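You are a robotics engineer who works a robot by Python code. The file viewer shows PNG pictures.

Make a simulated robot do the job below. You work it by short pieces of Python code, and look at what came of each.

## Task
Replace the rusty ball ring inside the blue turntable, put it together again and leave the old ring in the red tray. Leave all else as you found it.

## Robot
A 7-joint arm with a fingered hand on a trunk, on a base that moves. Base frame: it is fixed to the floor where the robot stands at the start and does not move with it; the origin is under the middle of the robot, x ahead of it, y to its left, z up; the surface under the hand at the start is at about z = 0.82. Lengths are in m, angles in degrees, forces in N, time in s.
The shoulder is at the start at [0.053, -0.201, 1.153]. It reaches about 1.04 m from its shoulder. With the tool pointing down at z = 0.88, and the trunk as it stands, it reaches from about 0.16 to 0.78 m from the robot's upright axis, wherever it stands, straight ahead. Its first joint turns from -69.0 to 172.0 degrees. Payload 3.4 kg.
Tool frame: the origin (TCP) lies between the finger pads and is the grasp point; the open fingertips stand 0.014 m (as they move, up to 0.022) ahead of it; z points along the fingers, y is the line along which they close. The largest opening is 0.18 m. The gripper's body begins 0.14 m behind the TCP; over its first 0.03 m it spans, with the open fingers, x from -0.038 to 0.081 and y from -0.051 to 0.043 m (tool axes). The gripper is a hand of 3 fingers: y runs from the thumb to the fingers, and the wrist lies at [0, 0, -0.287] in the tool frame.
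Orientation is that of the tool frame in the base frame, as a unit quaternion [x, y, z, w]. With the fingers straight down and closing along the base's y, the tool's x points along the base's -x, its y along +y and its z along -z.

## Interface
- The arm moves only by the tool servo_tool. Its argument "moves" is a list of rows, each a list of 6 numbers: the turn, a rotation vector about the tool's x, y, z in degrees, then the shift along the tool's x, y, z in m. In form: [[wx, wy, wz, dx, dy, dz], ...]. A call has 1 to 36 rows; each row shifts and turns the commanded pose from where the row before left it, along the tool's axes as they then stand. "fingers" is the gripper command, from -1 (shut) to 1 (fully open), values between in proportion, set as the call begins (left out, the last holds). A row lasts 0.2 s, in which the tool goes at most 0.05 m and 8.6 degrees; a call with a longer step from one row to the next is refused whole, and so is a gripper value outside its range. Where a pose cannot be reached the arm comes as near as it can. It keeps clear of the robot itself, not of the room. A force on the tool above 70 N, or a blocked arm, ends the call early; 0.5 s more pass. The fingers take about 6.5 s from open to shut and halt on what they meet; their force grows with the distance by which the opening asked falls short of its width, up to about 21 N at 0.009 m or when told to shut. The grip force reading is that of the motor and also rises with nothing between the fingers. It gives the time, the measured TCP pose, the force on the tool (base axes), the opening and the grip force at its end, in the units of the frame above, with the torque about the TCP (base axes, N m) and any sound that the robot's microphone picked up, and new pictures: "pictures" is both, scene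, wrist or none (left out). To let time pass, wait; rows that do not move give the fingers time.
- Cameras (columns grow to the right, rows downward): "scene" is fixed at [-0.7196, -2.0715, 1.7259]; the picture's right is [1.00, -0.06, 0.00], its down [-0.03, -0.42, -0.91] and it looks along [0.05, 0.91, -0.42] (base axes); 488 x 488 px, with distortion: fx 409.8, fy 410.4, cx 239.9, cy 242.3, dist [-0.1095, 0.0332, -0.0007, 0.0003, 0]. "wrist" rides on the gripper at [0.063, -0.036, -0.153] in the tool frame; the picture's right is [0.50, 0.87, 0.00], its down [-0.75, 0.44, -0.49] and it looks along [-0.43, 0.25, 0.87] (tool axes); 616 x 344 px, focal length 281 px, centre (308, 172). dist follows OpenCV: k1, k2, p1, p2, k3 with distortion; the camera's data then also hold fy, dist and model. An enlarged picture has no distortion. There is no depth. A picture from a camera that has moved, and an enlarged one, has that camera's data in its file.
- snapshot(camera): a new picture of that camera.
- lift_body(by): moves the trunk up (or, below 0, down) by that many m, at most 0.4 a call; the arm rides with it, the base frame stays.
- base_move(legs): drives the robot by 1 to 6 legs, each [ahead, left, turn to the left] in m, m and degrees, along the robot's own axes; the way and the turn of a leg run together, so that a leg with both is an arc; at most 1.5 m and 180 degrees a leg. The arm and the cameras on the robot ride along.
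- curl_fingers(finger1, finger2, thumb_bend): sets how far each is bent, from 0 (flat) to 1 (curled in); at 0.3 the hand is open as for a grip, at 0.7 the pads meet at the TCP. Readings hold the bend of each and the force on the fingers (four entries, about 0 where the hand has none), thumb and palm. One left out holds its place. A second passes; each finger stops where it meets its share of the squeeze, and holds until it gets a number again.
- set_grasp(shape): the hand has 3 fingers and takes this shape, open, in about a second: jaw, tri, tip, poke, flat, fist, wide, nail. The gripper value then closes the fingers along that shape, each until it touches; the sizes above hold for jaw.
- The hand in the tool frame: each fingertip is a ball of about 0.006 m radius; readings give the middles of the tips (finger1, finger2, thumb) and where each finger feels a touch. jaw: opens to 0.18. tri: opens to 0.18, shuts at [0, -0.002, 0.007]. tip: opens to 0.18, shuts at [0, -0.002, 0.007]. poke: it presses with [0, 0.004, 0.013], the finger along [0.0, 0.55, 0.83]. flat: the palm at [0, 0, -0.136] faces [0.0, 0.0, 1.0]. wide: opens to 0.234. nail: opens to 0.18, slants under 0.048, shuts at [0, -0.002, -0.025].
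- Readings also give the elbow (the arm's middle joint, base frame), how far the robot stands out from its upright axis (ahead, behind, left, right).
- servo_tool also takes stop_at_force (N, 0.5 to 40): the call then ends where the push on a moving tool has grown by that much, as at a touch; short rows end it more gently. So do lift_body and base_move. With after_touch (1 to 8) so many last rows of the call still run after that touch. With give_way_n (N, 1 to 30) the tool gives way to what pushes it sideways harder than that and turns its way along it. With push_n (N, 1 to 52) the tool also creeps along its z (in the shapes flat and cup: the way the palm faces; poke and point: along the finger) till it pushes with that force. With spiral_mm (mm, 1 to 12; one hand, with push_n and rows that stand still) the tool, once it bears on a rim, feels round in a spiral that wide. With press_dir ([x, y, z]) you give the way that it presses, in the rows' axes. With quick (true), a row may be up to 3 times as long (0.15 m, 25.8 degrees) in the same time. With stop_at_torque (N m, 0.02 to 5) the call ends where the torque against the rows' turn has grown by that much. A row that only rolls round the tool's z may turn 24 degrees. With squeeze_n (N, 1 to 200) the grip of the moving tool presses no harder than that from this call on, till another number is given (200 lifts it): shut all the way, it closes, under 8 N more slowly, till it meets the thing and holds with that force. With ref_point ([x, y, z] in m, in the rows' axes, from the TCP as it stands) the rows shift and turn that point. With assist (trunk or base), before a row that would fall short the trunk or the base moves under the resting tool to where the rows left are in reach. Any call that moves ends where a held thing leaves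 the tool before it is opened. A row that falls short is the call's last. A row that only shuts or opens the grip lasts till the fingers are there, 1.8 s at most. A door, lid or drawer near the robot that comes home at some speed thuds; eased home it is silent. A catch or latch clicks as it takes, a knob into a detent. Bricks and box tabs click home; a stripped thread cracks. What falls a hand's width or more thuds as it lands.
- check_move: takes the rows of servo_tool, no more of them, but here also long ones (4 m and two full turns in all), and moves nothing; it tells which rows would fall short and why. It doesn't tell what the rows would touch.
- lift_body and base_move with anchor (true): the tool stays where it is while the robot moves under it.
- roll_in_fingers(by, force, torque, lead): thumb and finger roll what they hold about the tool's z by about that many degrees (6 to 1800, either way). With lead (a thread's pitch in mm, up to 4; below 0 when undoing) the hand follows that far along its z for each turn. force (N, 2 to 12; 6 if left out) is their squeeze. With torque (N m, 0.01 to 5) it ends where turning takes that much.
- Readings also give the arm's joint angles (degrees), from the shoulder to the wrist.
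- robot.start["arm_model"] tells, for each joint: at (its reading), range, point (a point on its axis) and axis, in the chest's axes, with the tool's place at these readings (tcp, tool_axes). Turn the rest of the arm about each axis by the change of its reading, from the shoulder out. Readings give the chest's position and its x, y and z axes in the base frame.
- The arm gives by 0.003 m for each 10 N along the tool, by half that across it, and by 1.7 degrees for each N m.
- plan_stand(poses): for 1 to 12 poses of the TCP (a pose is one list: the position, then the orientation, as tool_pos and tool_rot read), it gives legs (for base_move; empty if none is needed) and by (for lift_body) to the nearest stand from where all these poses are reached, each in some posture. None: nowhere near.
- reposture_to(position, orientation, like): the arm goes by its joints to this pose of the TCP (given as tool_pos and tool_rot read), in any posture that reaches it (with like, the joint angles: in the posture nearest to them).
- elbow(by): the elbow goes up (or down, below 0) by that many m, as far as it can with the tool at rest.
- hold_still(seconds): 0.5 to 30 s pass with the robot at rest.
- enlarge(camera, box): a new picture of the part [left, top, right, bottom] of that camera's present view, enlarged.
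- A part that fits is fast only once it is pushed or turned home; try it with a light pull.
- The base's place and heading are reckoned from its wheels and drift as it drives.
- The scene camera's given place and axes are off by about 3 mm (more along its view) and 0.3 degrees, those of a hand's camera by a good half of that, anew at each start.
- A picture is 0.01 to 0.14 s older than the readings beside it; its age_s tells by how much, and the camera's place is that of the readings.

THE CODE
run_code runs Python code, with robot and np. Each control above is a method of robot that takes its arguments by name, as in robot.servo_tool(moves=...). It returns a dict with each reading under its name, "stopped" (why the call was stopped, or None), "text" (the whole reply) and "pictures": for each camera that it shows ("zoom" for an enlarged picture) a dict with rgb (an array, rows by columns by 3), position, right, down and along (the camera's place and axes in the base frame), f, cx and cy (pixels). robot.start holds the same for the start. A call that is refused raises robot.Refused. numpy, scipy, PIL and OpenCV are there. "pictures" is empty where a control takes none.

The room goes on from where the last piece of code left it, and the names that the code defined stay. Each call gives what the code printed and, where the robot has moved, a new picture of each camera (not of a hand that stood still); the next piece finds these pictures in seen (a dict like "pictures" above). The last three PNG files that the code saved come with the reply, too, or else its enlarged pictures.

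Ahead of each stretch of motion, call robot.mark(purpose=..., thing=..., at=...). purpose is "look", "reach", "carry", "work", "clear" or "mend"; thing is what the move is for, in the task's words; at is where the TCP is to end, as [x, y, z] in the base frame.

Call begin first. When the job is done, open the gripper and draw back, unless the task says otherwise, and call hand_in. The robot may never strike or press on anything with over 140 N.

Request:
begin()

```text
The code runs in /workdir/runs/start0.
time: 0.0
tool_pos: [0.525, 0.0069, 1.109]
tool_rot: [0.0, 1.0, 0.001, -0.001]
wrist_force: [0.6, 0.6, -0.6]
wrist_torque: [-0.03, -0.02, -0.01]
gripper_width: 0.1799
grip_force: 0.0
shape: jaw
bend: [0.3, 0.3, 0.3]
finger forces: [0.0, 0.1, 0.0, 0.1, 0.0, 0.0]
fingertips: [[0.0832, 0.0469, 0.0065], [-0.0831, 0.0475, 0.0076], [0.0002, -0.0961, 0.0066]]
joint angles: [107.6, 20.1, -65.1, 102.3, 107.9, -115.2, -1.4]
elbow: [0.4166, -0.3064, 1.2375]
trunk travel left (down, up): [-0.261, 0.281]
robot x, y, heading: [-0.0032, 0.0016, 0.0]
stands out: [0.616, 0.255, 0.238, 0.383]
chest position: [0.0379, -0.0029, 1.1544]
chest axes: [[0.9934, 0.0003, -0.1145], [0.0, 1.0, 0.0026], [0.1145, -0.0026, 0.9934]]
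at 0 s; pictures: scene, wrist
```

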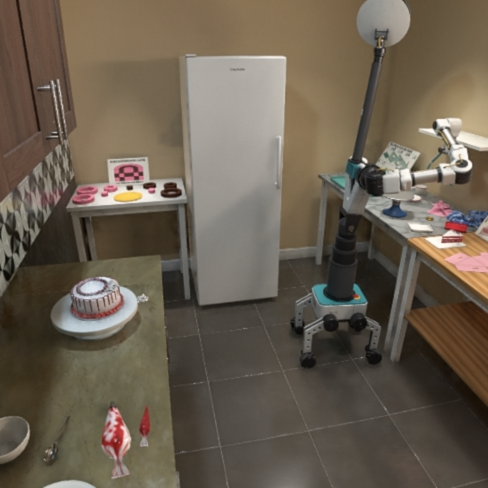

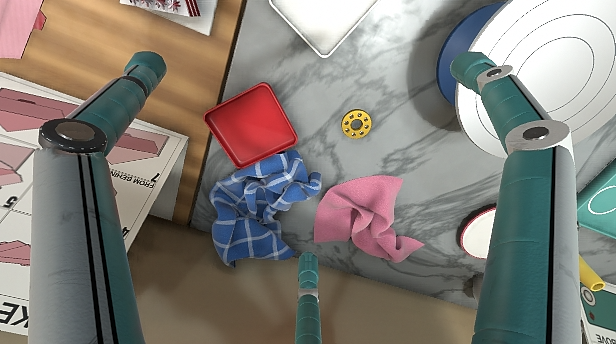

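```python
from PIL import Image
import json
print(robot.start.keys())
for k,v in robot.start['pictures'].items():
    print(k,{a:b for a,b in v.items() if a!='rgb'})
print(robot.start['arm_model'])
r=robot.enlarge(camera='scene',box=[340,130,488,278])
Image.fromarray(r['pictures']['zoom']['rgb']).save('a.png')
print(r['pictures']['zoom']['rgb'].shape)
r=robot.enlarge(camera='scene',box=[360,135,440,225])
Image.fromarray(r['pictures']['zoom']['rgb']).save('b.png')
r=robot.enlarge(camera='wrist',box=[308,0,616,172])
Image.fromarray(r['pictures']['zoom']['rgb']).save('c.png')
```

```text
dict_keys(['stopped', 'text', 'time', 'tool_pos', 'tool_rot', 'wrist_force', 'wrist_torque', 'gripper_width', 'grip_force', 'shape', 'bend', 'finger forces', 'fingertips', 'joint angles', 'elbow', 'trunk travel left (down, up)', 'robot x, y, heading', 'stands out', 'chest position', 'chest axes', 'pictures', 'arm_model'])
scene {'position': array([-0.7196, -2.0715,  1.7259]), 'right': array([ 0.9982, -0.0592,  0.    ]), 'down': array([-0.025 , -0.4209, -0.9068]), 'along': array([ 0.0537,  0.9052, -0.4217]), 'f': 409.8, 'cx': 239.9, 'cy': 242.3, 'fy': 410.4, 'dist': array([-0.1095,  0.0332, -0.0007,  0.0003,  0.    ]), 'model': 'radial', 'age_s': 0.034}
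wrist {'position': array([ 0.4611, -0.0308,  1.2621]), 'right': array([-0.5002,  0.8659,  0.0018]), 'down': array([0.7544, 0.4347, 0.4918]), 'along': array([ 0.4251,  0.2474, -0.8707]), 'f': 280.8, 'cx': 308.0, 'cy': 172.0, 'age_s': 0.033}
{'at': [107.58, 20.09, -65.07, 102.34, 107.85, -115.18, -1.45], 'range': [[-66.0, 170.0], [-23.0, 147.0], [-147.0, 147.0], [2.0, 144.0], [-164.0, 164.0], [-115.0, 115.0], [-172.0, 172.0]], 'point': [[0.0155, -0.123, 0.0006], [0.0154, -0.1979, 0.0008], [0.1187, -0.2375, 0.034], [0.3649, -0.3025, 0.1274], [0.391, -0.2044, 0.1877], [0.4504, 0.0129, 0.2973], [0.4568, 0.0127, 0.2426]], 'axis': [[-0.0003, -1.0, 0.0026], [0.3056, -0.0026, -0.9521], [0.8941, -0.343, 0.2879], [-0.4151, -0.3936, 0.8202], [-0.027, 0.9065, 0.4213], [0.9928, -0.0248, 0.1169], [0.1168, -0.0043, -0.9931]], 'slides': [False, False, False, False, False, False, False], 'tcp': [0.4839, 0.0117, 0.012], 'tool_axes': [[-0.9932, -0.0004, -0.1168], [0.0001, 1.0, -0.0043], [0.1168, -0.0043, -0.9931]]}
(488, 488, 3)
at 0 s; pictures: a.png, b.png, c.png
```

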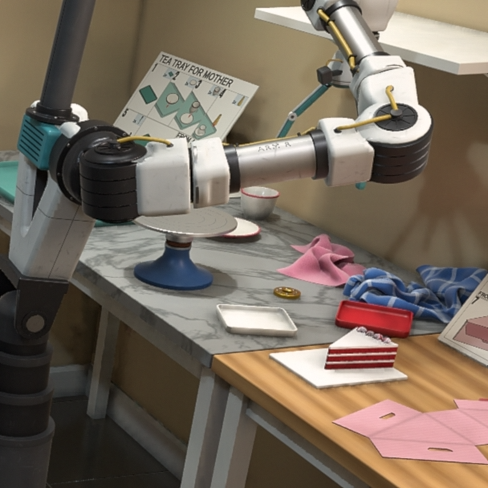

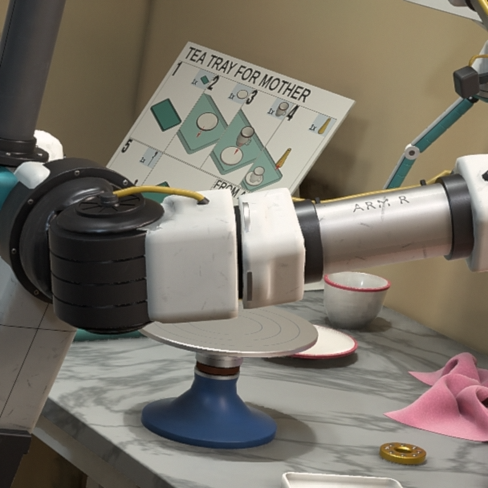

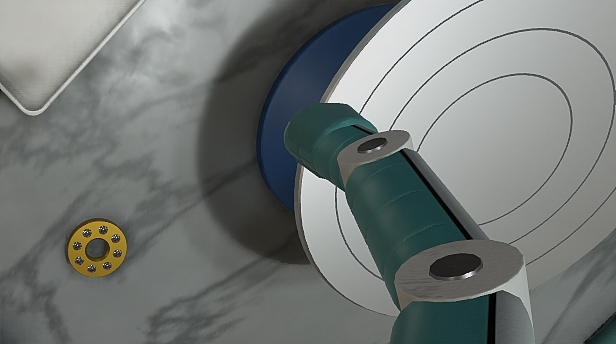

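```python
Z={}
def zoom(cam,box,name,scale=1):
    r=robot.enlarge(camera=cam,box=box)
    p=r['pictures']['zoom']; Z[name]=p
    im=Image.fromarray(p['rgb'])
    if scale!=1: im=im.resize((int(im.width*scale),int(im.height*scale)),Image.LANCZOS)
    im.save(name+'.png'); return p
p=zoom('scene',[376,181,418,223],'s_tt',2)
print({a:b for a,b in p.items() if a!='rgb'})
zoom('scene',[388,194,404,210],'s_hub',2)
zoom('scene',[400,200,470,270],'s_tr',2)
```

```text
{'position': array([-0.7196, -2.0715,  1.7259]), 'right': array([ 0.9982, -0.0592,  0.    ]), 'down': array([-0.025 , -0.4209, -0.9068]), 'along': array([ 0.0537,  0.9052, -0.4217]), 'f': 4504.4, 'cx': -1513.4, 'cy': 694.2, 'age_s': 0.034}
at 0 s; pictures: s_tt.png, s_hub.png, s_tr.png
```

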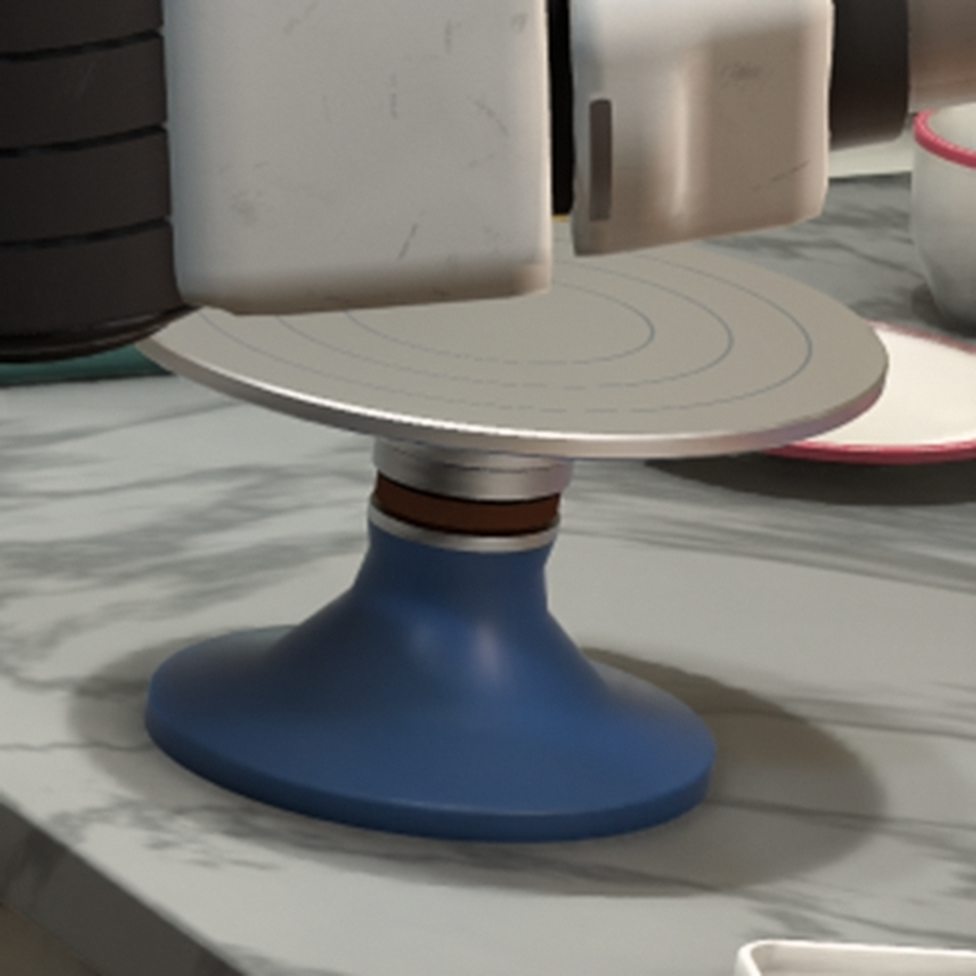

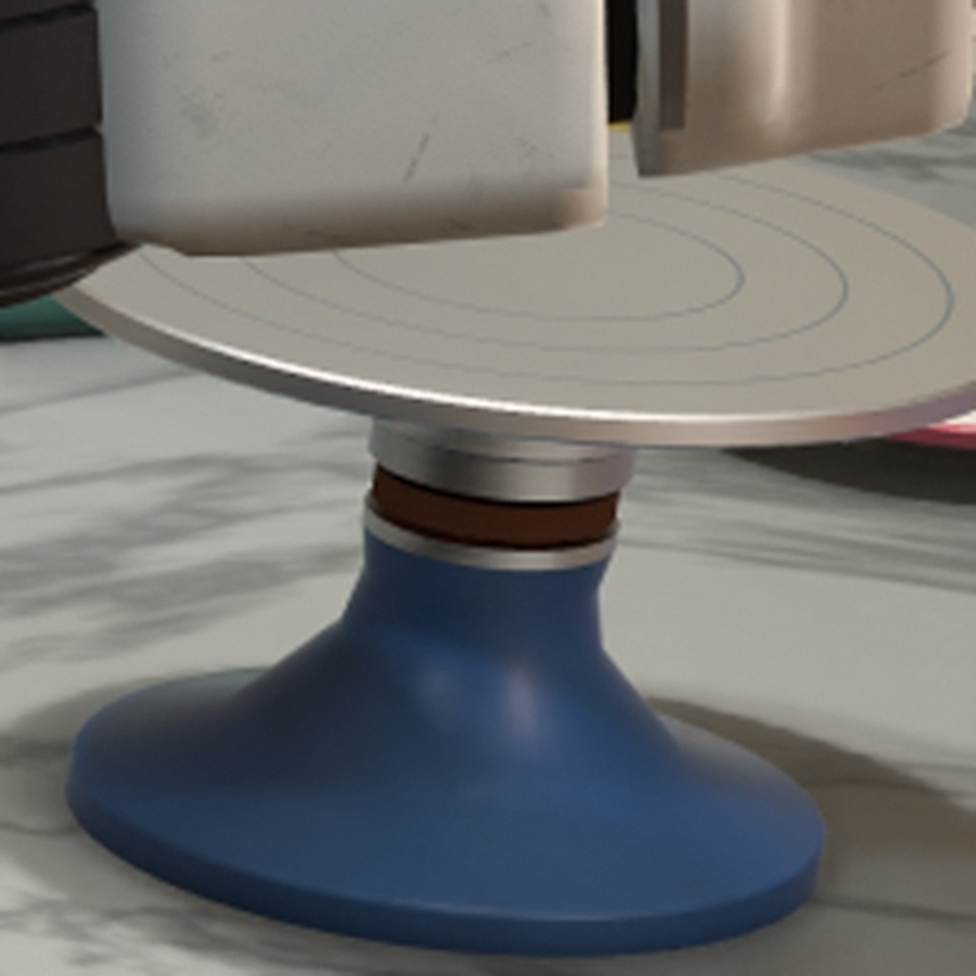

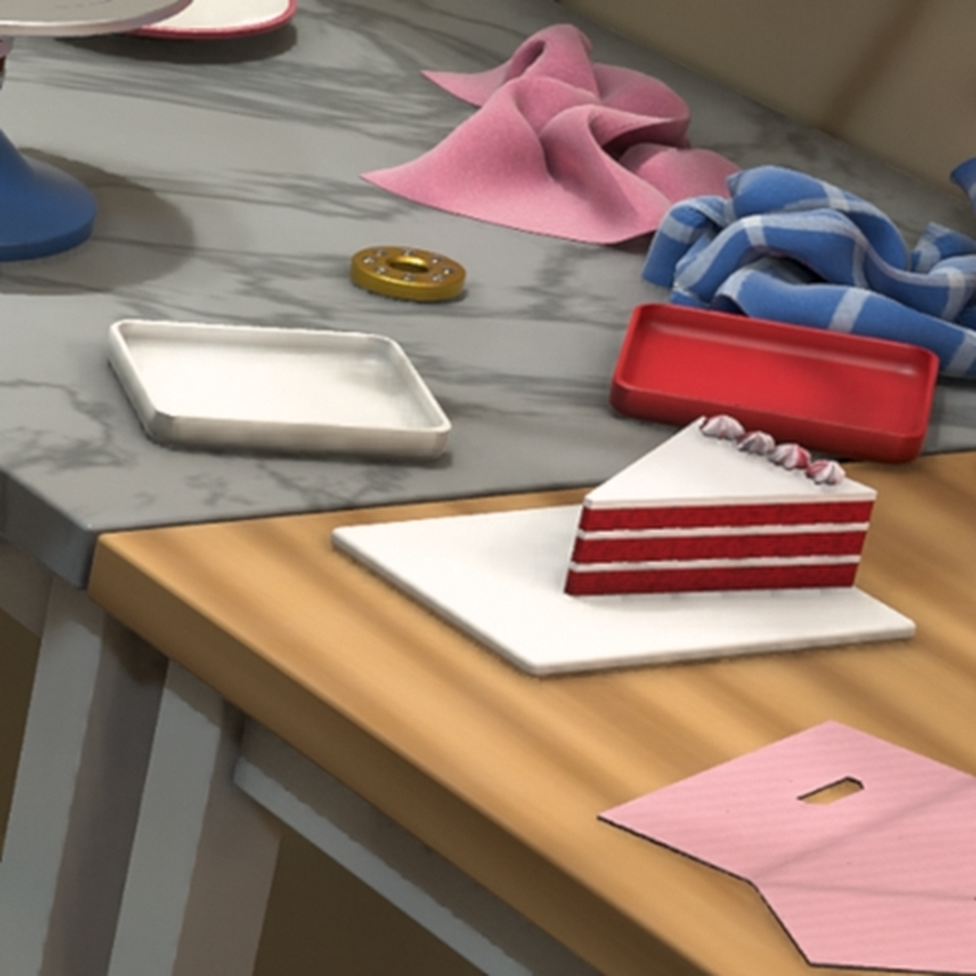

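```python
import cv2
from scipy.spatial.transform import Rotation as Rot
from scipy.optimize import least_squares
def ray(p,u,v):
    if 'dist' in p:
        K=np.array([[p['f'],0,p['cx']],[0,p['fy'],p['cy']],[0,0,1]])
        x,y=cv2.undistortPoints(np.array([[[u,v]]],float),K,np.array(p['dist']))[0,0]
    else:
        x=(u-p['cx'])/p['f'];y=(v-p['cy'])/p['f']
    d=p['right']*x+p['down']*y+p['along']
    return np.array(p['position']),d/np.linalg.norm(d)
def onz(p,u,v,z):
    o,d=ray(p,u,v);return o+d*(z-o[2])/d[2]
def proj(p,X):
    X=np.atleast_2d(X)-p['position']
    x=X@p['right']/(X@p['along']);y=X@p['down']/(X@p['along'])
    if 'dist' in p:
        k1,k2,p1,p2,k3=p['dist'];r2=x*x+y*y;s=1+k1*r2+k2*r2*r2
        x,y=x*s+2*p1*x*y+p2*(r2+2*x*x),y*s+p1*(r2+2*y*y)+2*p2*x*y
        return np.c_[x*p['f']+p['cx'],y*p['fy']+p['cy']]
    return np.c_[x*p['f']+p['cx'],y*p['f']+p['cy']]
def tri(obs):
    A=np.zeros((3,3));b=np.zeros(3)
    rs=[ray(*o) for o in obs]
    for o,d in rs:
        M=np.eye(3)-np.outer(d,d);A+=M;b+=M@o
    X=np.linalg.solve(A,b)
    return X,[float(np.linalg.norm(np.cross(X-o,d))) for o,d in rs]
W0=robot.start['pictures']['wrist'];S0=robot.start['pictures']['scene']
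print(tri([(W0,356.3,124.5),(Z['s_tr'],409/2,264/2)]))
zoom('wrist',[320,100,400,145],'w_ring',1.5)
zoom('wrist',[400,0,616,200],'w_tt',2)
zoom('scene',[310,140,410,240],'s_left',2)
print({a:b for a,b in Z['w_tt'].items() if a!='rgb'},Z['w_tt']['rgb'].shape)
```

```text
(array([0.55672954, 0.11171144, 0.83835051]), [0.0019119867463737211, 0.0019119867463740898])
{'position': array([ 0.4611, -0.0308,  1.2621]), 'right': array([-0.5002,  0.8659,  0.0018]), 'down': array([0.7544, 0.4347, 0.4918]), 'along': array([ 0.4251,  0.2474, -0.8707]), 'f': 482.9, 'cx': 86.2, 'cy': 295.8, 'age_s': 0.033} (344, 616, 3)
at 0 s; pictures: w_ring.png, w_tt.png, s_left.png
```

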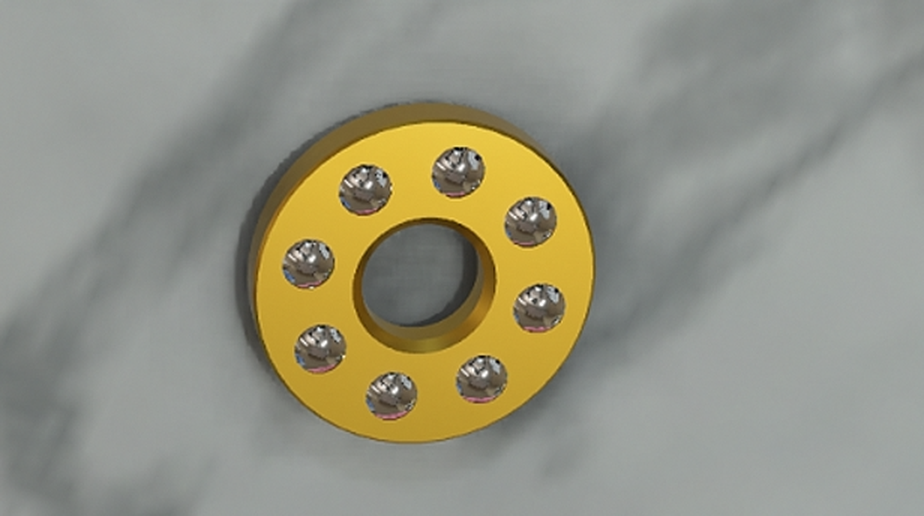

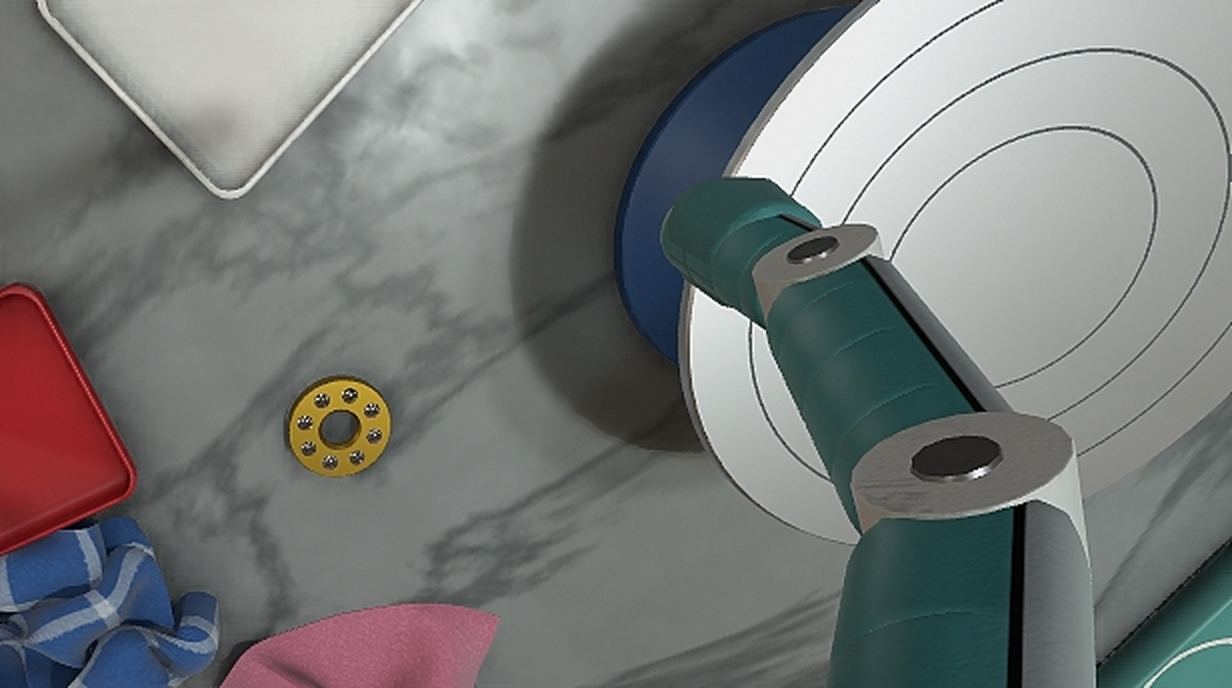

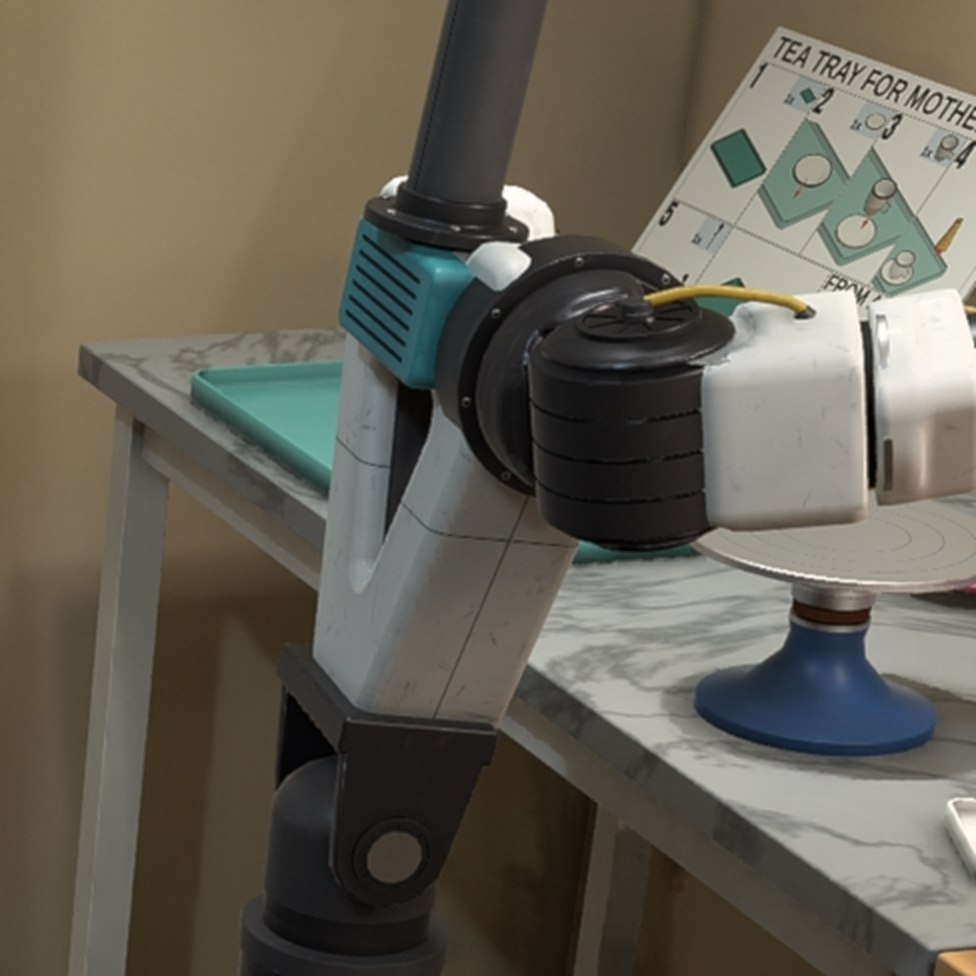

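```python
def circ_res(p,pts,c,r,s=1):
    # pixel distance of points from the projected horizontal circle
    t=np.linspace(0,2*np.pi,1441)
    P=proj(p,np.c_[c[0]+r*np.cos(t),c[1]+r*np.sin(t),np.full_like(t,c[2])])
    out=[]
    for q in np.array(pts,float)/s:
        i=np.argmin(((P[:-1]-q)**2).sum(1));e=P[i+1]-P[i];e/=np.linalg.norm(e)
        out.append(e[0]*(q-P[i])[1]-e[1]*(q-P[i])[0])
    return np.array(out)
wpl=[(868,2),(800,77),(738,172),(696,290),(690,340),(700,410),(740,485),(790,527),(850,545),(1100,492),(1160,450),(1225,390)]
spl=[(150,340),(200,368),(300,402),(400,423),(500,434),(600,438),(700,436),(800,420),(860,396),(888,360),(870,322),(800,283),(700,252)]
w_in=[(892,256),(950,178),(1010,139),(1075,127),(1135,150),(1157,210),(1130,295),(1070,358),(1000,387)]
s_in=[(350,315),(400,340),(480,359),(560,364),(630,353),(655,330),(620,300),(560,285)]
def f(x):
    return np.r_[circ_res(Z['w_tt'],wpl,x[:3],x[3],2),circ_res(Z['s_tt'],spl,x[:3],x[3],2)*.5,circ_res(Z['w_tt'],w_in,x[:3],x[4],2),circ_res(Z['s_tt'],s_in,x[:3],x[4],2)*.5]
s=least_squares(f,[.45,.26,.93,.1,.04],diff_step=1e-4);print(s.x,np.round(s.fun,1))
wb=[(850,8),(790,20),(720,58),(660,120),(622,200),(616,260),(630,320),(672,365)]
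sb=[(146,720),(175,760),(250,800),(350,828),(450,840),(560,840),(660,820),(708,785)]
def f(x):
    return np.r_[circ_res(Z['w_tt'],wb,x[:3],x[3],2),circ_res(Z['s_tt'],sb,x[:3],x[3],2)*.5]
s=least_squares(f,[.45,.26,.83,.08],diff_step=1e-4);print(s.x,np.round(s.fun,1))
rg=[(256,295),(275,215),(340,146),(440,120),(530,148),(585,215),(594,270),(570,355),(500,422),(410,442),(320,412),(270,355)]
for z in (.83,.835,.84):
    s=least_squares(lambda x:circ_res(Z['w_ring'],rg,[x[0],x[1],z],x[2],1.5),[.55,.11,.02],diff_step=1e-4);print(z,s.x,np.round(s.fun,1))
def ortho(p,z,xr=(.25,.95),yr=(-.35,.75),res=.001):
    xs=np.arange(xr[1],xr[0],-res);ys=np.arange(yr[1],yr[0],-res)
    Y,X=np.meshgrid(ys,xs)
    P=np.c_[X.ravel(),Y.ravel(),np.full(X.size,z)]
    uv=proj(p,P).astype(np.float32)
    uv[(P-p['position'])@p['along']<0.01]=-10
    im=cv2.remap(np.ascontiguousarray(p['rgb']),uv[:,0].reshape(X.shape),uv[:,1].reshape(X.shape),cv2.INTER_CUBIC)
    for x in np.arange(np.ceil(xr[0]*10)/10,xr[1],.1):
        r=int(round((xr[1]-x)/res));cv2.line(im,(0,r),(im.shape[1],r),(0,255,0),1);cv2.putText(im,'x%.1f'%x,(2,r-2),0,.45,(255,255,0),1)
    for y in np.arange(np.ceil(yr[0]*10)/10,yr[1],.1):
        c=int(round((yr[1]-y)/res));cv2.line(im,(c,0),(c,im.shape[0]),(0,255,0),1);cv2.putText(im,'y%.1f'%y,(c+2,12),0,.45,(255,255,0),1)
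    return im
Image.fromarray(ortho(W0,.825)).save('o1.png')
p=zoom('scene',[360,165,488,293],'s_all')
Image.fromarray(ortho(p,.825)).save('o2.png')
```

```text
[0.38195762 0.22603216 0.95177613 0.09799153 0.03991043] [ 2.6  0.4 -0.6 -1.2 -1.  -2.  -1.5  0.5 -0.   0.3 -1.3 -3.2  1.8  2.
  1.9  1.7  1.1  0.6  0.7  0.5  0.8  2.3  2.4  1.2  0.3 -0.9 -0.5  0.
 -0.9 -0.7 -0.1  1.6  2.2 -0.1 -1.  -1.1 -0.6 -0.4 -0.3  1.5  1.5  0.5]
[0.38249144 0.22806574 0.82678701 0.07382263] [ 0.6  0.  -0.1 -0.2 -0.6 -1.2 -0.2  0.2 -0.8 -0.3  0.4  0.7  0.3  0.1
  0.   1.8]
0.83 [0.55699515 0.11644247 0.02379549] [-0.2  1.1  1.6 -0.3 -1.2 -0.3 -0.6  0.8  1.9  0.1 -1.7 -0.8]
0.835 [0.55588549 0.11473867 0.02352014] [-0.2  1.1  1.6 -0.3 -1.2 -0.3 -0.6  0.8  1.9  0.1 -1.7 -0.8]
0.84 [0.55477584 0.11303487 0.02324479] [-0.2  1.1  1.6 -0.3 -1.2 -0.3 -0.6  0.8  1.9  0.1 -1.7 -0.8]
at 0 s; pictures: o1.png, s_all.png, o2.png
```

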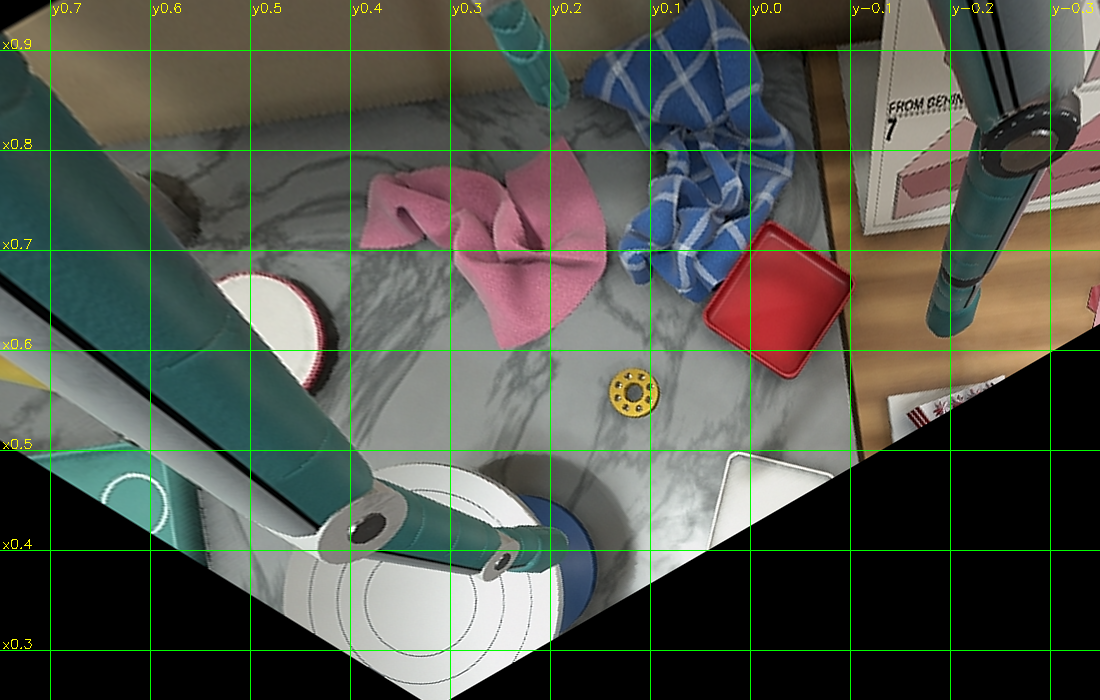

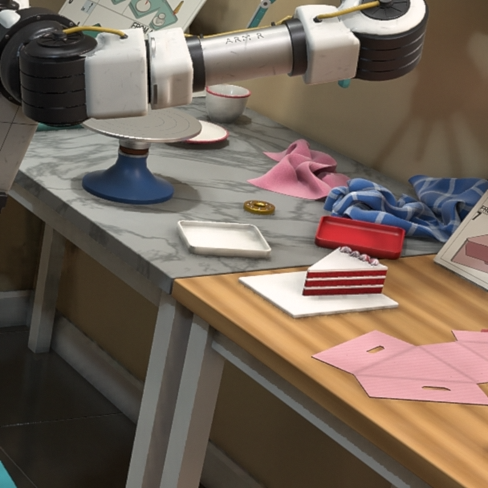

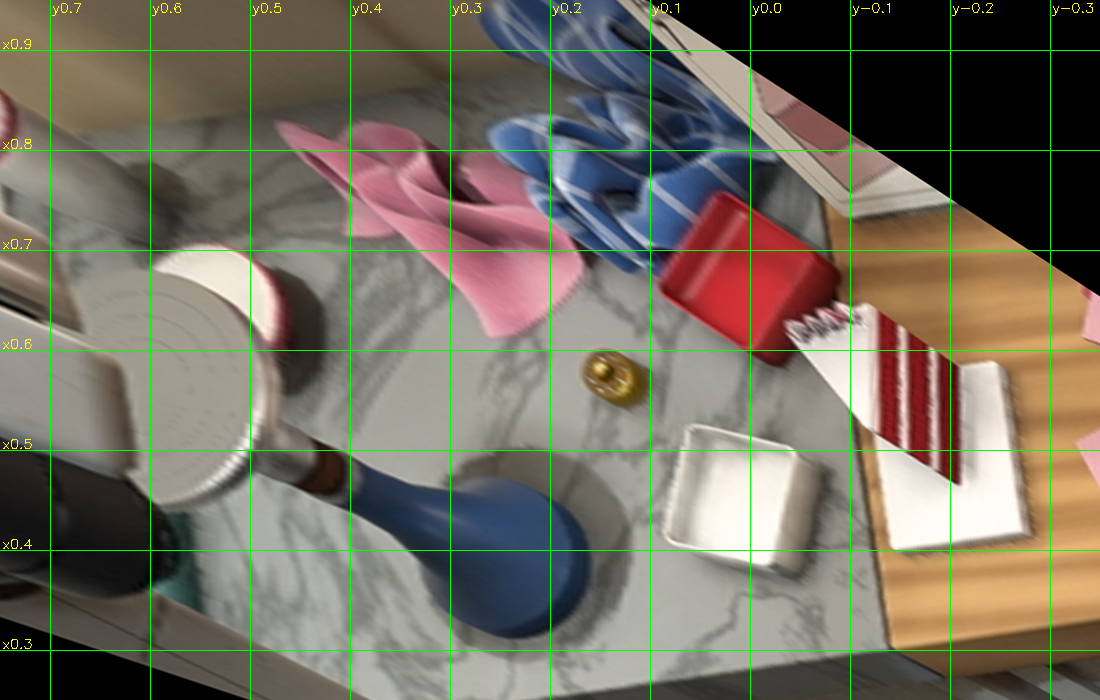

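```python
p=Z['s_hub']
im=Image.fromarray(p['rgb']).crop((170,190,330,310)).resize((1280,960),Image.BICUBIC)
a=np.array(im).astype(float);a=255*(a/255)**.75
Image.fromarray(a.astype(np.uint8)).save('hub.png')
C=np.array([.382,.227])
def zfront(p,u,v,r,C=C):
    o,d=ray(p,u,v)
    a=d[0]**2+d[1]**2;b=2*(o[:2]-C)@d[:2];c=((o[:2]-C)**2).sum()-r*r
    t=(-b-np.sqrt(max(b*b-4*a*c,0)))/2/a
    return o+t*d
def side(p,u,v,C=C):
    o,d=ray(p,u,v);t=(C-o[:2])@d[:2]/(d[:2]@d[:2]);X=o+t*d
    return np.cross(np.r_[X[:2]-C,0],d/np.linalg.norm(d[:2]))[2],X[2]
for n,(u,v) in dict(wl=(370,445),wr=(633,475),rl=(373,485),rr=(618,515),ll=(364,512),lr=(618,540)).items(): print(n,side(p,u/2,v/2))
for n,(u,v,r) in dict(line=(500,458,.025),wbot=(498,499,.025),rbot=(493,546,.0235),lwt=(492,550,.0245),lwb=(490,567,.0245),pt=(520,406,.098),pb=(518,436,.098),ft=(440,912,.074),fb=(436,948,.074)).items(): print(n,zfront(p,u/2,v/2,r))
```

```text
wl (np.float64(-0.024689654768644292), np.float64(0.9083700569014548))
wr (np.float64(0.02680364746212644), np.float64(0.9085763330763292))
rl (np.float64(-0.02281138412574666), np.float64(0.8998301680476242))
rr (np.float64(0.025294726347998366), np.float64(0.8996423656353976))
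ll (np.float64(-0.023678096868942636), np.float64(0.8937831913199207))
lr (np.float64(0.026140383656130514), np.float64(0.8942944097319075))
line [0.37191022 0.20412652 0.91679108]
wbot [0.37280104 0.20375394 0.90802187]
rbot [0.37400911 0.20490032 0.89737829]
lwt [0.37351828 0.204015   0.89683098]
lwb [0.37368658 0.20395359 0.893145  ]
pt [0.34218556 0.13745219 0.95134783]
pb [0.34272248 0.13721539 0.94513686]
ft [0.35388111 0.15855054 0.8350358 ]
fb [0.35427318 0.15839079 0.82718415]
at 0 s; pictures: hub.png
```

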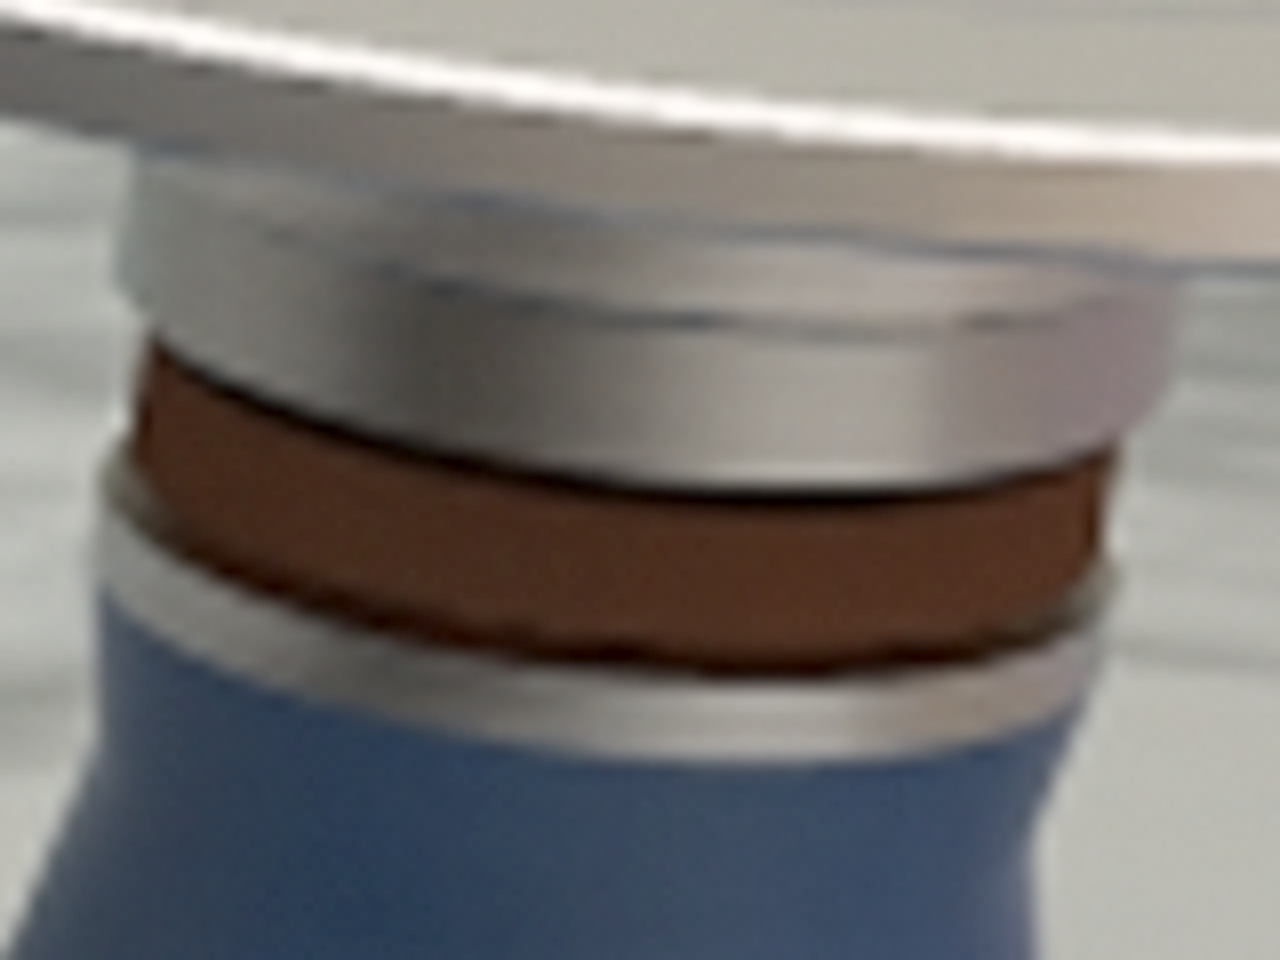

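```python
st=robot.start
Rt=Rot.from_quat(st['tool_rot']);Pt=np.array(st['tool_pos'])
def totool(p,r):
    R=Rot.from_quat(r['tool_rot']).inv();P=np.array(r['tool_pos'])
    q=dict(p);q['position']=R.apply(p['position']-P)
    for k in('right','down','along'):q[k]=R.apply(p[k])
    return q
WT=totool(W0,st);print({k:v for k,v in WT.items() if k!='rgb'})
e=np.array([np.cos(np.radians(30)),.5,0]);n=np.array([.5,-e[0],0])
for (u,v,off) in [(535,133,.011),(493,72,.009),(463,66,0)]:
    o,d=ray(WT,u,v);t=(off-o@n)/(d@n);X=o+t*d;print(X@e,X[2])
def Rdown(yaw):  # yaw about base z from the start orientation
    return Rot.from_euler('z',yaw,degrees=True)*Rot.from_quat([0,1,0,0])
def row(P0,R0,P1,R1):
    return list(np.degrees((R0.inv()*R1).as_rotvec()))+list(R0.inv().apply(np.array(P1)-P0))
for yaw in (-60,-30,0,30,60,90):
    ps=[(.382,.227,1.02),(.382,.227,.95),(.382,.227,1.0),(.42,.42,1.0),(.42,.42,.855)]
    rows=[];P,R=Pt,Rt
    for q in ps:
        rows.append(row(P,R,q,Rdown(yaw)));P,R=np.array(q),Rdown(yaw)
    print(yaw,robot.check_move(moves=rows)['text'])
zoom('scene',[410,110,488,190],'s_hand',2)
zoom('wrist',[20,30,240,180],'w_f2',2)
```

```text
{'position': array([ 0.06420615, -0.03739385, -0.15304699]), 'right': array([0.50020087, 0.86590087, 0.0009322 ]), 'down': array([-0.75341576,  0.43568424, -0.49243743]), 'along': array([-0.42684104,  0.24565896,  0.87034112]), 'f': 280.8, 'cx': 308.0, 'cy': 172.0, 'age_s': 0.033}
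0.07478290440987904 -0.08378139673373687
0.09144595159600163 -0.033812763221317876
0.09798572767556579 0.010212797991069528
-60 would fall short: row 4, 5 (row 4: joint 2 at its end (1 is at the shoulder); short by 0.072 m and 0.0 degrees; no clear posture reaches the last pose from here; it does with the base 0.0 m ahead and 0.1 to the left; it does with the tool turned by [14.0, -4.0, 0.0] degrees about the base axes; with assist the robot looks for a place from which the rows are in reach)
fingertips at the last pose, as now bent (base frame): [[0.418, 0.515, 0.848], [0.501, 0.372, 0.848], [0.335, 0.371, 0.848]]
-30 would fall short: row 4, 5 (row 4: joint 2 at its end (1 is at the shoulder); short by 0.073 m and 0.0 degrees; no clear posture reaches the last pose from here; it does with the base 0.0 m ahead and 0.1 to the left; it does with the tool turned by [14.0, 4.0, 0.0] degrees about the base axes; with assist the robot looks for a place from which the rows are in reach)
fingertips at the last pose, as now bent (base frame): [[0.37, 0.502, 0.848], [0.514, 0.419, 0.848], [0.37, 0.336, 0.848]]
0 would fall short: row 4, 5 (row 4: joint 2 at its end (1 is at the shoulder); short by 0.073 m and 0.0 degrees; no clear posture reaches the last pose from here; it does with the base 0.0 m ahead and 0.1 to the left; it does with the tool turned by [15.0, 0.0, 0.0] degrees about the base axes; with assist the robot looks for a place from which the rows are in reach)
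fingertips at the last pose, as now bent (base frame): [[0.335, 0.467, 0.848], [0.501, 0.467, 0.848], [0.418, 0.323, 0.848]]
30 would fall short: row 4, 5 (row 4: joint 2 at its end (1 is at the shoulder); short by 0.073 m and 0.0 degrees; no clear posture reaches the last pose from here; it does with the base 0.0 m ahead and 0.1 to the left; it does with the tool turned by [14.0, -4.0, 0.0] degrees about the base axes; with assist the robot looks for a place from which the rows are in reach)
fingertips at the last pose, as now bent (base frame): [[0.322, 0.419, 0.848], [0.466, 0.502, 0.848], [0.466, 0.336, 0.848]]
60 would fall short: row 4, 5 (row 4: joint 2 at its end (1 is at the shoulder); short by 0.072 m and 0.0 degrees; no clear posture reaches the last pose from here; it does with the base 0.0 m ahead and 0.1 to the left; it does with the tool turned by [14.0, 4.0, 0.0] degrees about the base axes; with assist the robot looks for a place from which the rows are in reach)
fingertips at the last pose, as now bent (base frame): [[0.335, 0.371, 0.848], [0.418, 0.515, 0.848], [0.501, 0.371, 0.848]]
90 would fall short: row 4, 5 (row 4: joint 2 at its end (1 is at the shoulder); short by 0.074 m and 0.0 degrees; no clear posture reaches the last pose from here; it does with the base 0.0 m ahead and 0.1 to the left; it does with the tool turned by [15.0, 0.0, 0.0] degrees about the base axes; with assist the robot looks for a place from which the rows are in reach)
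fingertips at the last pose, as now bent (base frame): [[0.37, 0.336, 0.848], [0.37, 0.502, 0.848], [0.514, 0.419, 0.848]]
at 0 s; pictures: scene, wrist, s_hand.png, w_f2.png
```

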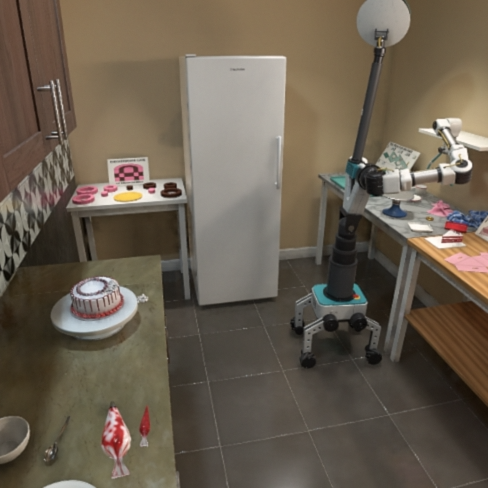

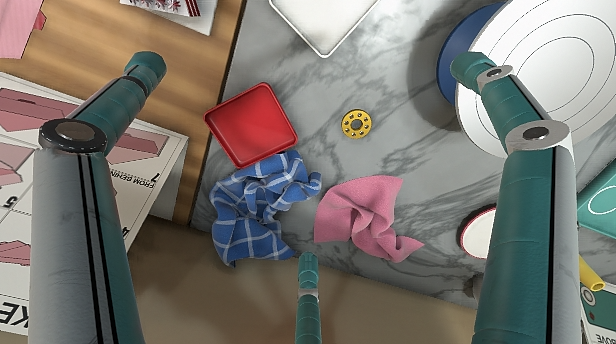

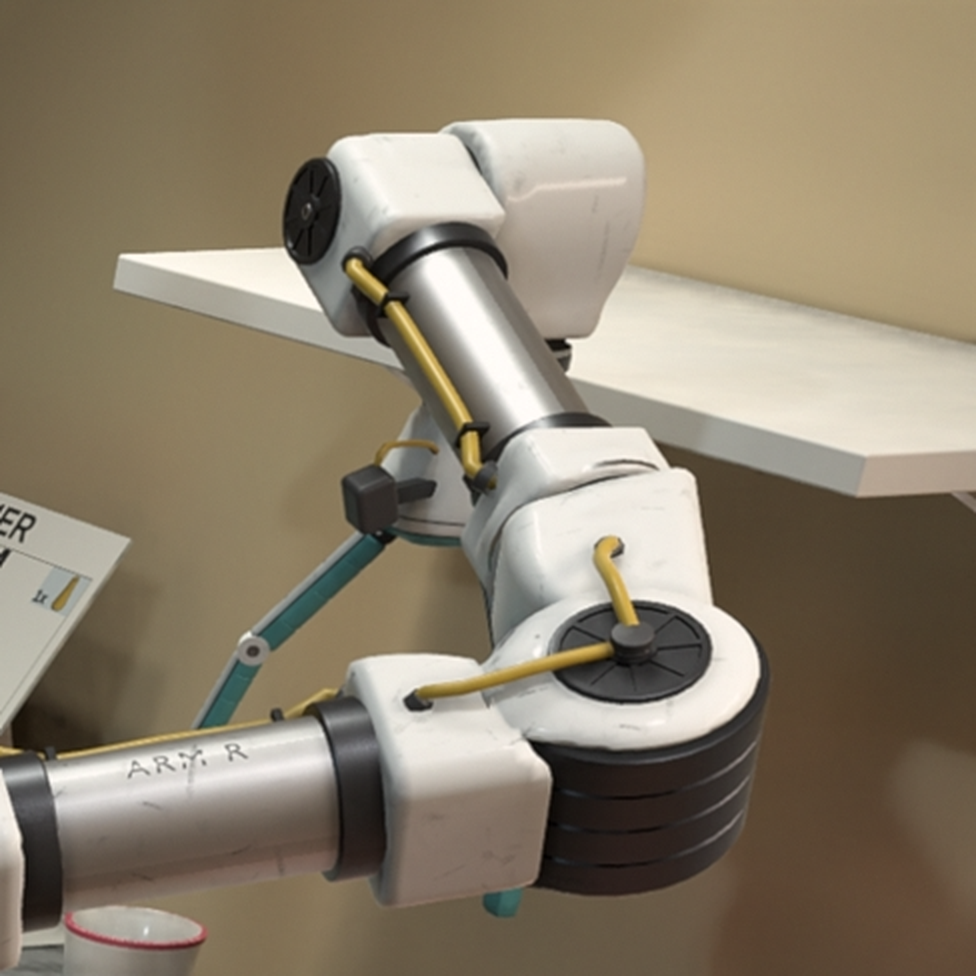

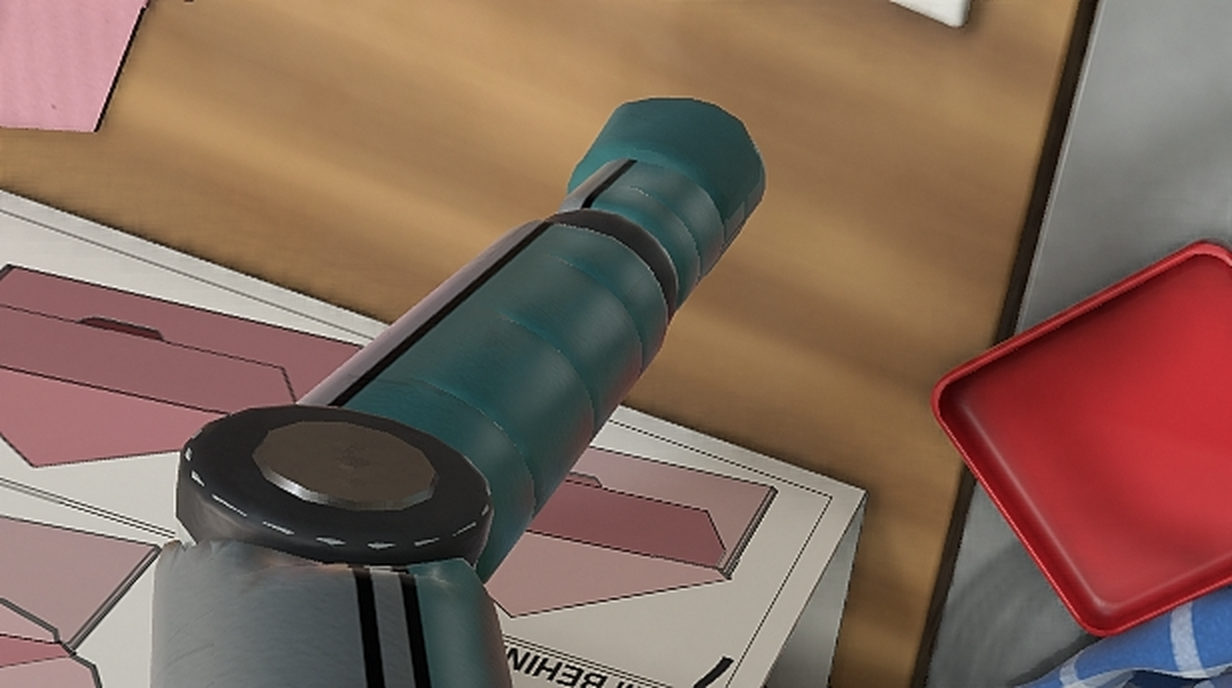

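```python
a=onz(W0,330,262,.825);b=onz(W0,460,303,.825);print(a,b)
wd=(b-a)/np.linalg.norm(b-a);wn=np.array([wd[1],-wd[0],0]);print(wn)
p=Z['s_hand']
for off in (0,.03,.06):
    o,d=ray(p,400,152);t=((a-o)@wn+off)/(d@wn);X=o+t*d
    print(off,X,onz(p,60,127.5,X[2]),onz(p,432.5,228.5,X[2]))
for park in [(.52,.335),(.53,.31),(.54,.29)]:
    ps=[(.382,.227,1.02),(.382,.227,.95),(.382,.227,1.0),park+(1.0,),park+(.855,),(.44,-.01,.85),(.65,-.03,.86)]
    rows=[];P,R=Pt,Rt
    for q in ps:
        rows.append(row(P,R,q,Rdown(0)));P,R=np.array(q),Rdown(0)
    r=robot.check_move(moves=rows);print(park,r['text'])
print(robot.plan_stand(poses=[list(q)+[0,1,0,0] for q in [(.382,.227,1.02),(.382,.227,.91),(.52,.335,1.0),(.52,.335,.855),(.44,-.01,.85),(.65,-.03,.86)]])['text'])
zoom('wrist',[400,170,616,320],'w_sau',2)
```

```text
[0.84594808 0.24789706 0.825     ] [0.80671893 0.59650957 0.825     ]
[0.99372807 0.1118236  0.        ]
0 [0.84302591 0.27386511 1.3127655 ] [0.5643885  0.44511341 1.3127655 ] [ 0.6389174  -0.10286127  1.3127655 ]
0.03 [0.86885312 0.3126295  1.30593718] [0.58561037 0.48670821 1.30593718] [ 0.66137109 -0.07032344  1.30593718]
0.06 [0.89468033 0.35139389 1.29910885] [0.60683224 0.528303   1.29910885] [ 0.68382478 -0.03778561  1.29910885]
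(0.52, 0.335) would fall short: row 4, 5 (row 4: joint 2 at its end (1 is at the shoulder); short by 0.012 m and 0.0 degrees; another posture of the arm reaches the last pose; with assist the robot looks for a place from which the rows are in reach)
fingertips at the last pose, as now bent (base frame): [[0.565, 0.017, 0.854], [0.731, 0.018, 0.854], [0.648, -0.126, 0.854]]
(0.53, 0.31) every row is in reach
fingertips at the last pose, as now bent (base frame): [[0.565, 0.017, 0.854], [0.731, 0.018, 0.854], [0.648, -0.126, 0.854]]
(0.54, 0.29) every row is in reach
fingertips at the last pose, as now bent (base frame): [[0.565, 0.017, 0.854], [0.731, 0.018, 0.854], [0.648, -0.126, 0.854]]
legs: [[0.0, 0.15, 0.0]]
by: 0.0
at 0 s; pictures: scene, wrist, w_sau.png
```

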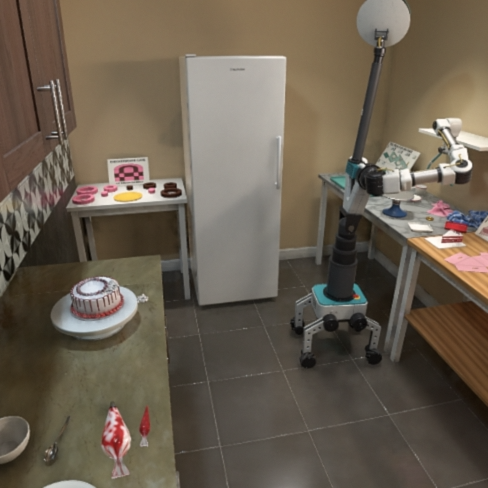

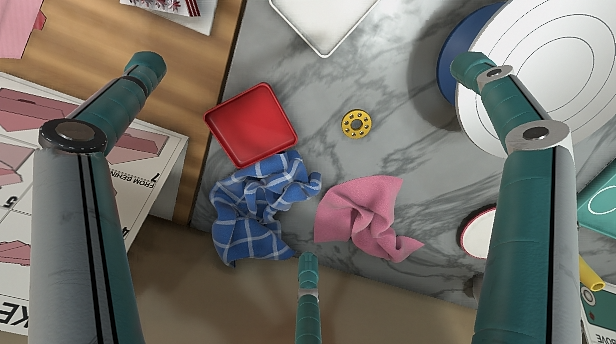

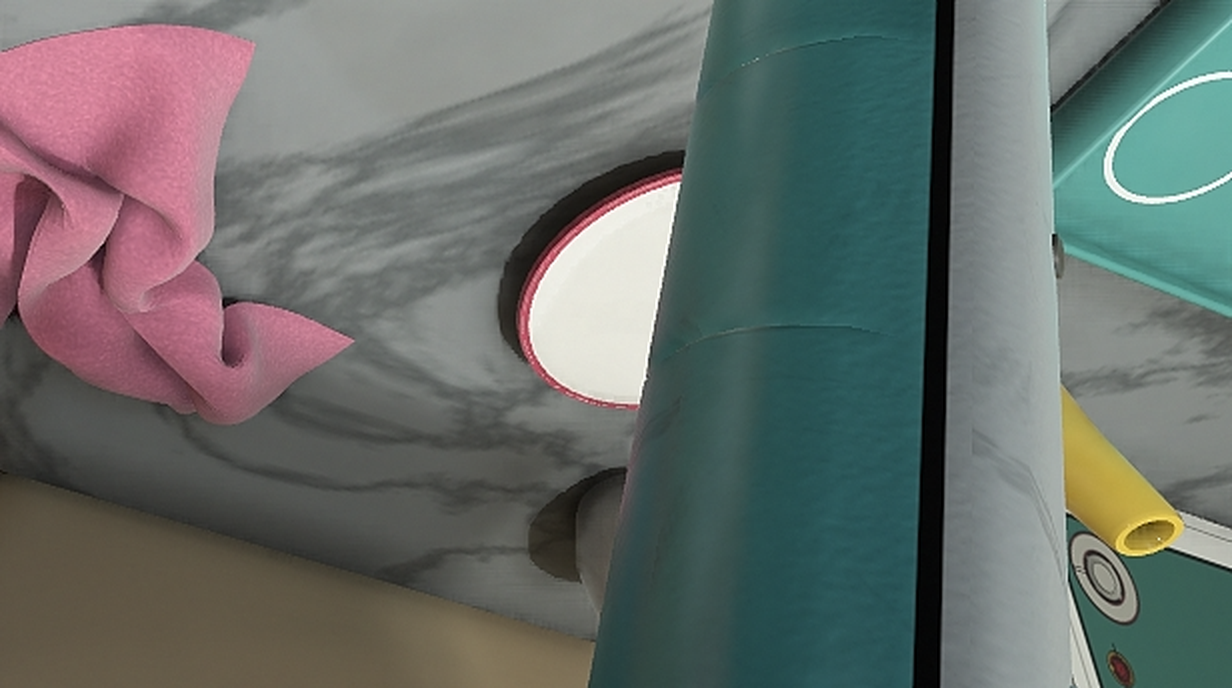

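```python
for off in [(-.03,.15),(-.03,.18),(-.03,.21)]:
    ps=[(.382,.227,1.03),(.382,.227,.95),(.382,.227,1.0),(.42,.44,1.0),(.42,.44,.855),(.382,.227,1.0),(.44,-.01,.85),(.382,.227,.97),(.65,-.03,.85),(.556,.115,.84)]
    rows=[];P,R=Pt,Rt
    for q in ps:
        q=np.array(q)-[off[0],off[1],0]
        rows.append(row(P,R,q,Rdown(0)));P,R=np.array(q),Rdown(0)
    r=robot.check_move(moves=rows);print(off,r['text'])
zoom('scene',[270,230,420,380],'s_base',2)
for uv in [(373,362),(308,366),(299,333),(319,263),(392,361)]:print(onz(S0,*uv,0))
```

```text
(-0.03, 0.15) every row is in reach
fingertips at the last pose, as now bent (base frame): [[0.501, 0.012, 0.834], [0.667, 0.012, 0.834], [0.584, -0.132, 0.834]]
(-0.03, 0.18) every row is in reach
fingertips at the last pose, as now bent (base frame): [[0.501, -0.018, 0.834], [0.667, -0.018, 0.834], [0.584, -0.162, 0.834]]
(-0.03, 0.21) every row is in reach
fingertips at the last pose, as now bent (base frame): [[0.501, -0.048, 0.834], [0.667, -0.048, 0.834], [0.584, -0.192, 0.834]]
[ 0.22140989 -0.17532059  0.        ]
[-1.90731650e-01 -1.77897616e-01 -2.22044605e-16]
[-1.85006075e-01  1.49967484e-01  2.22044605e-16]
[0.18798834 1.1480574  0.        ]
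[ 3.44523493e-01 -1.77181796e-01 -2.22044605e-16]
at 0 s; pictures: scene, wrist, s_base.png
```

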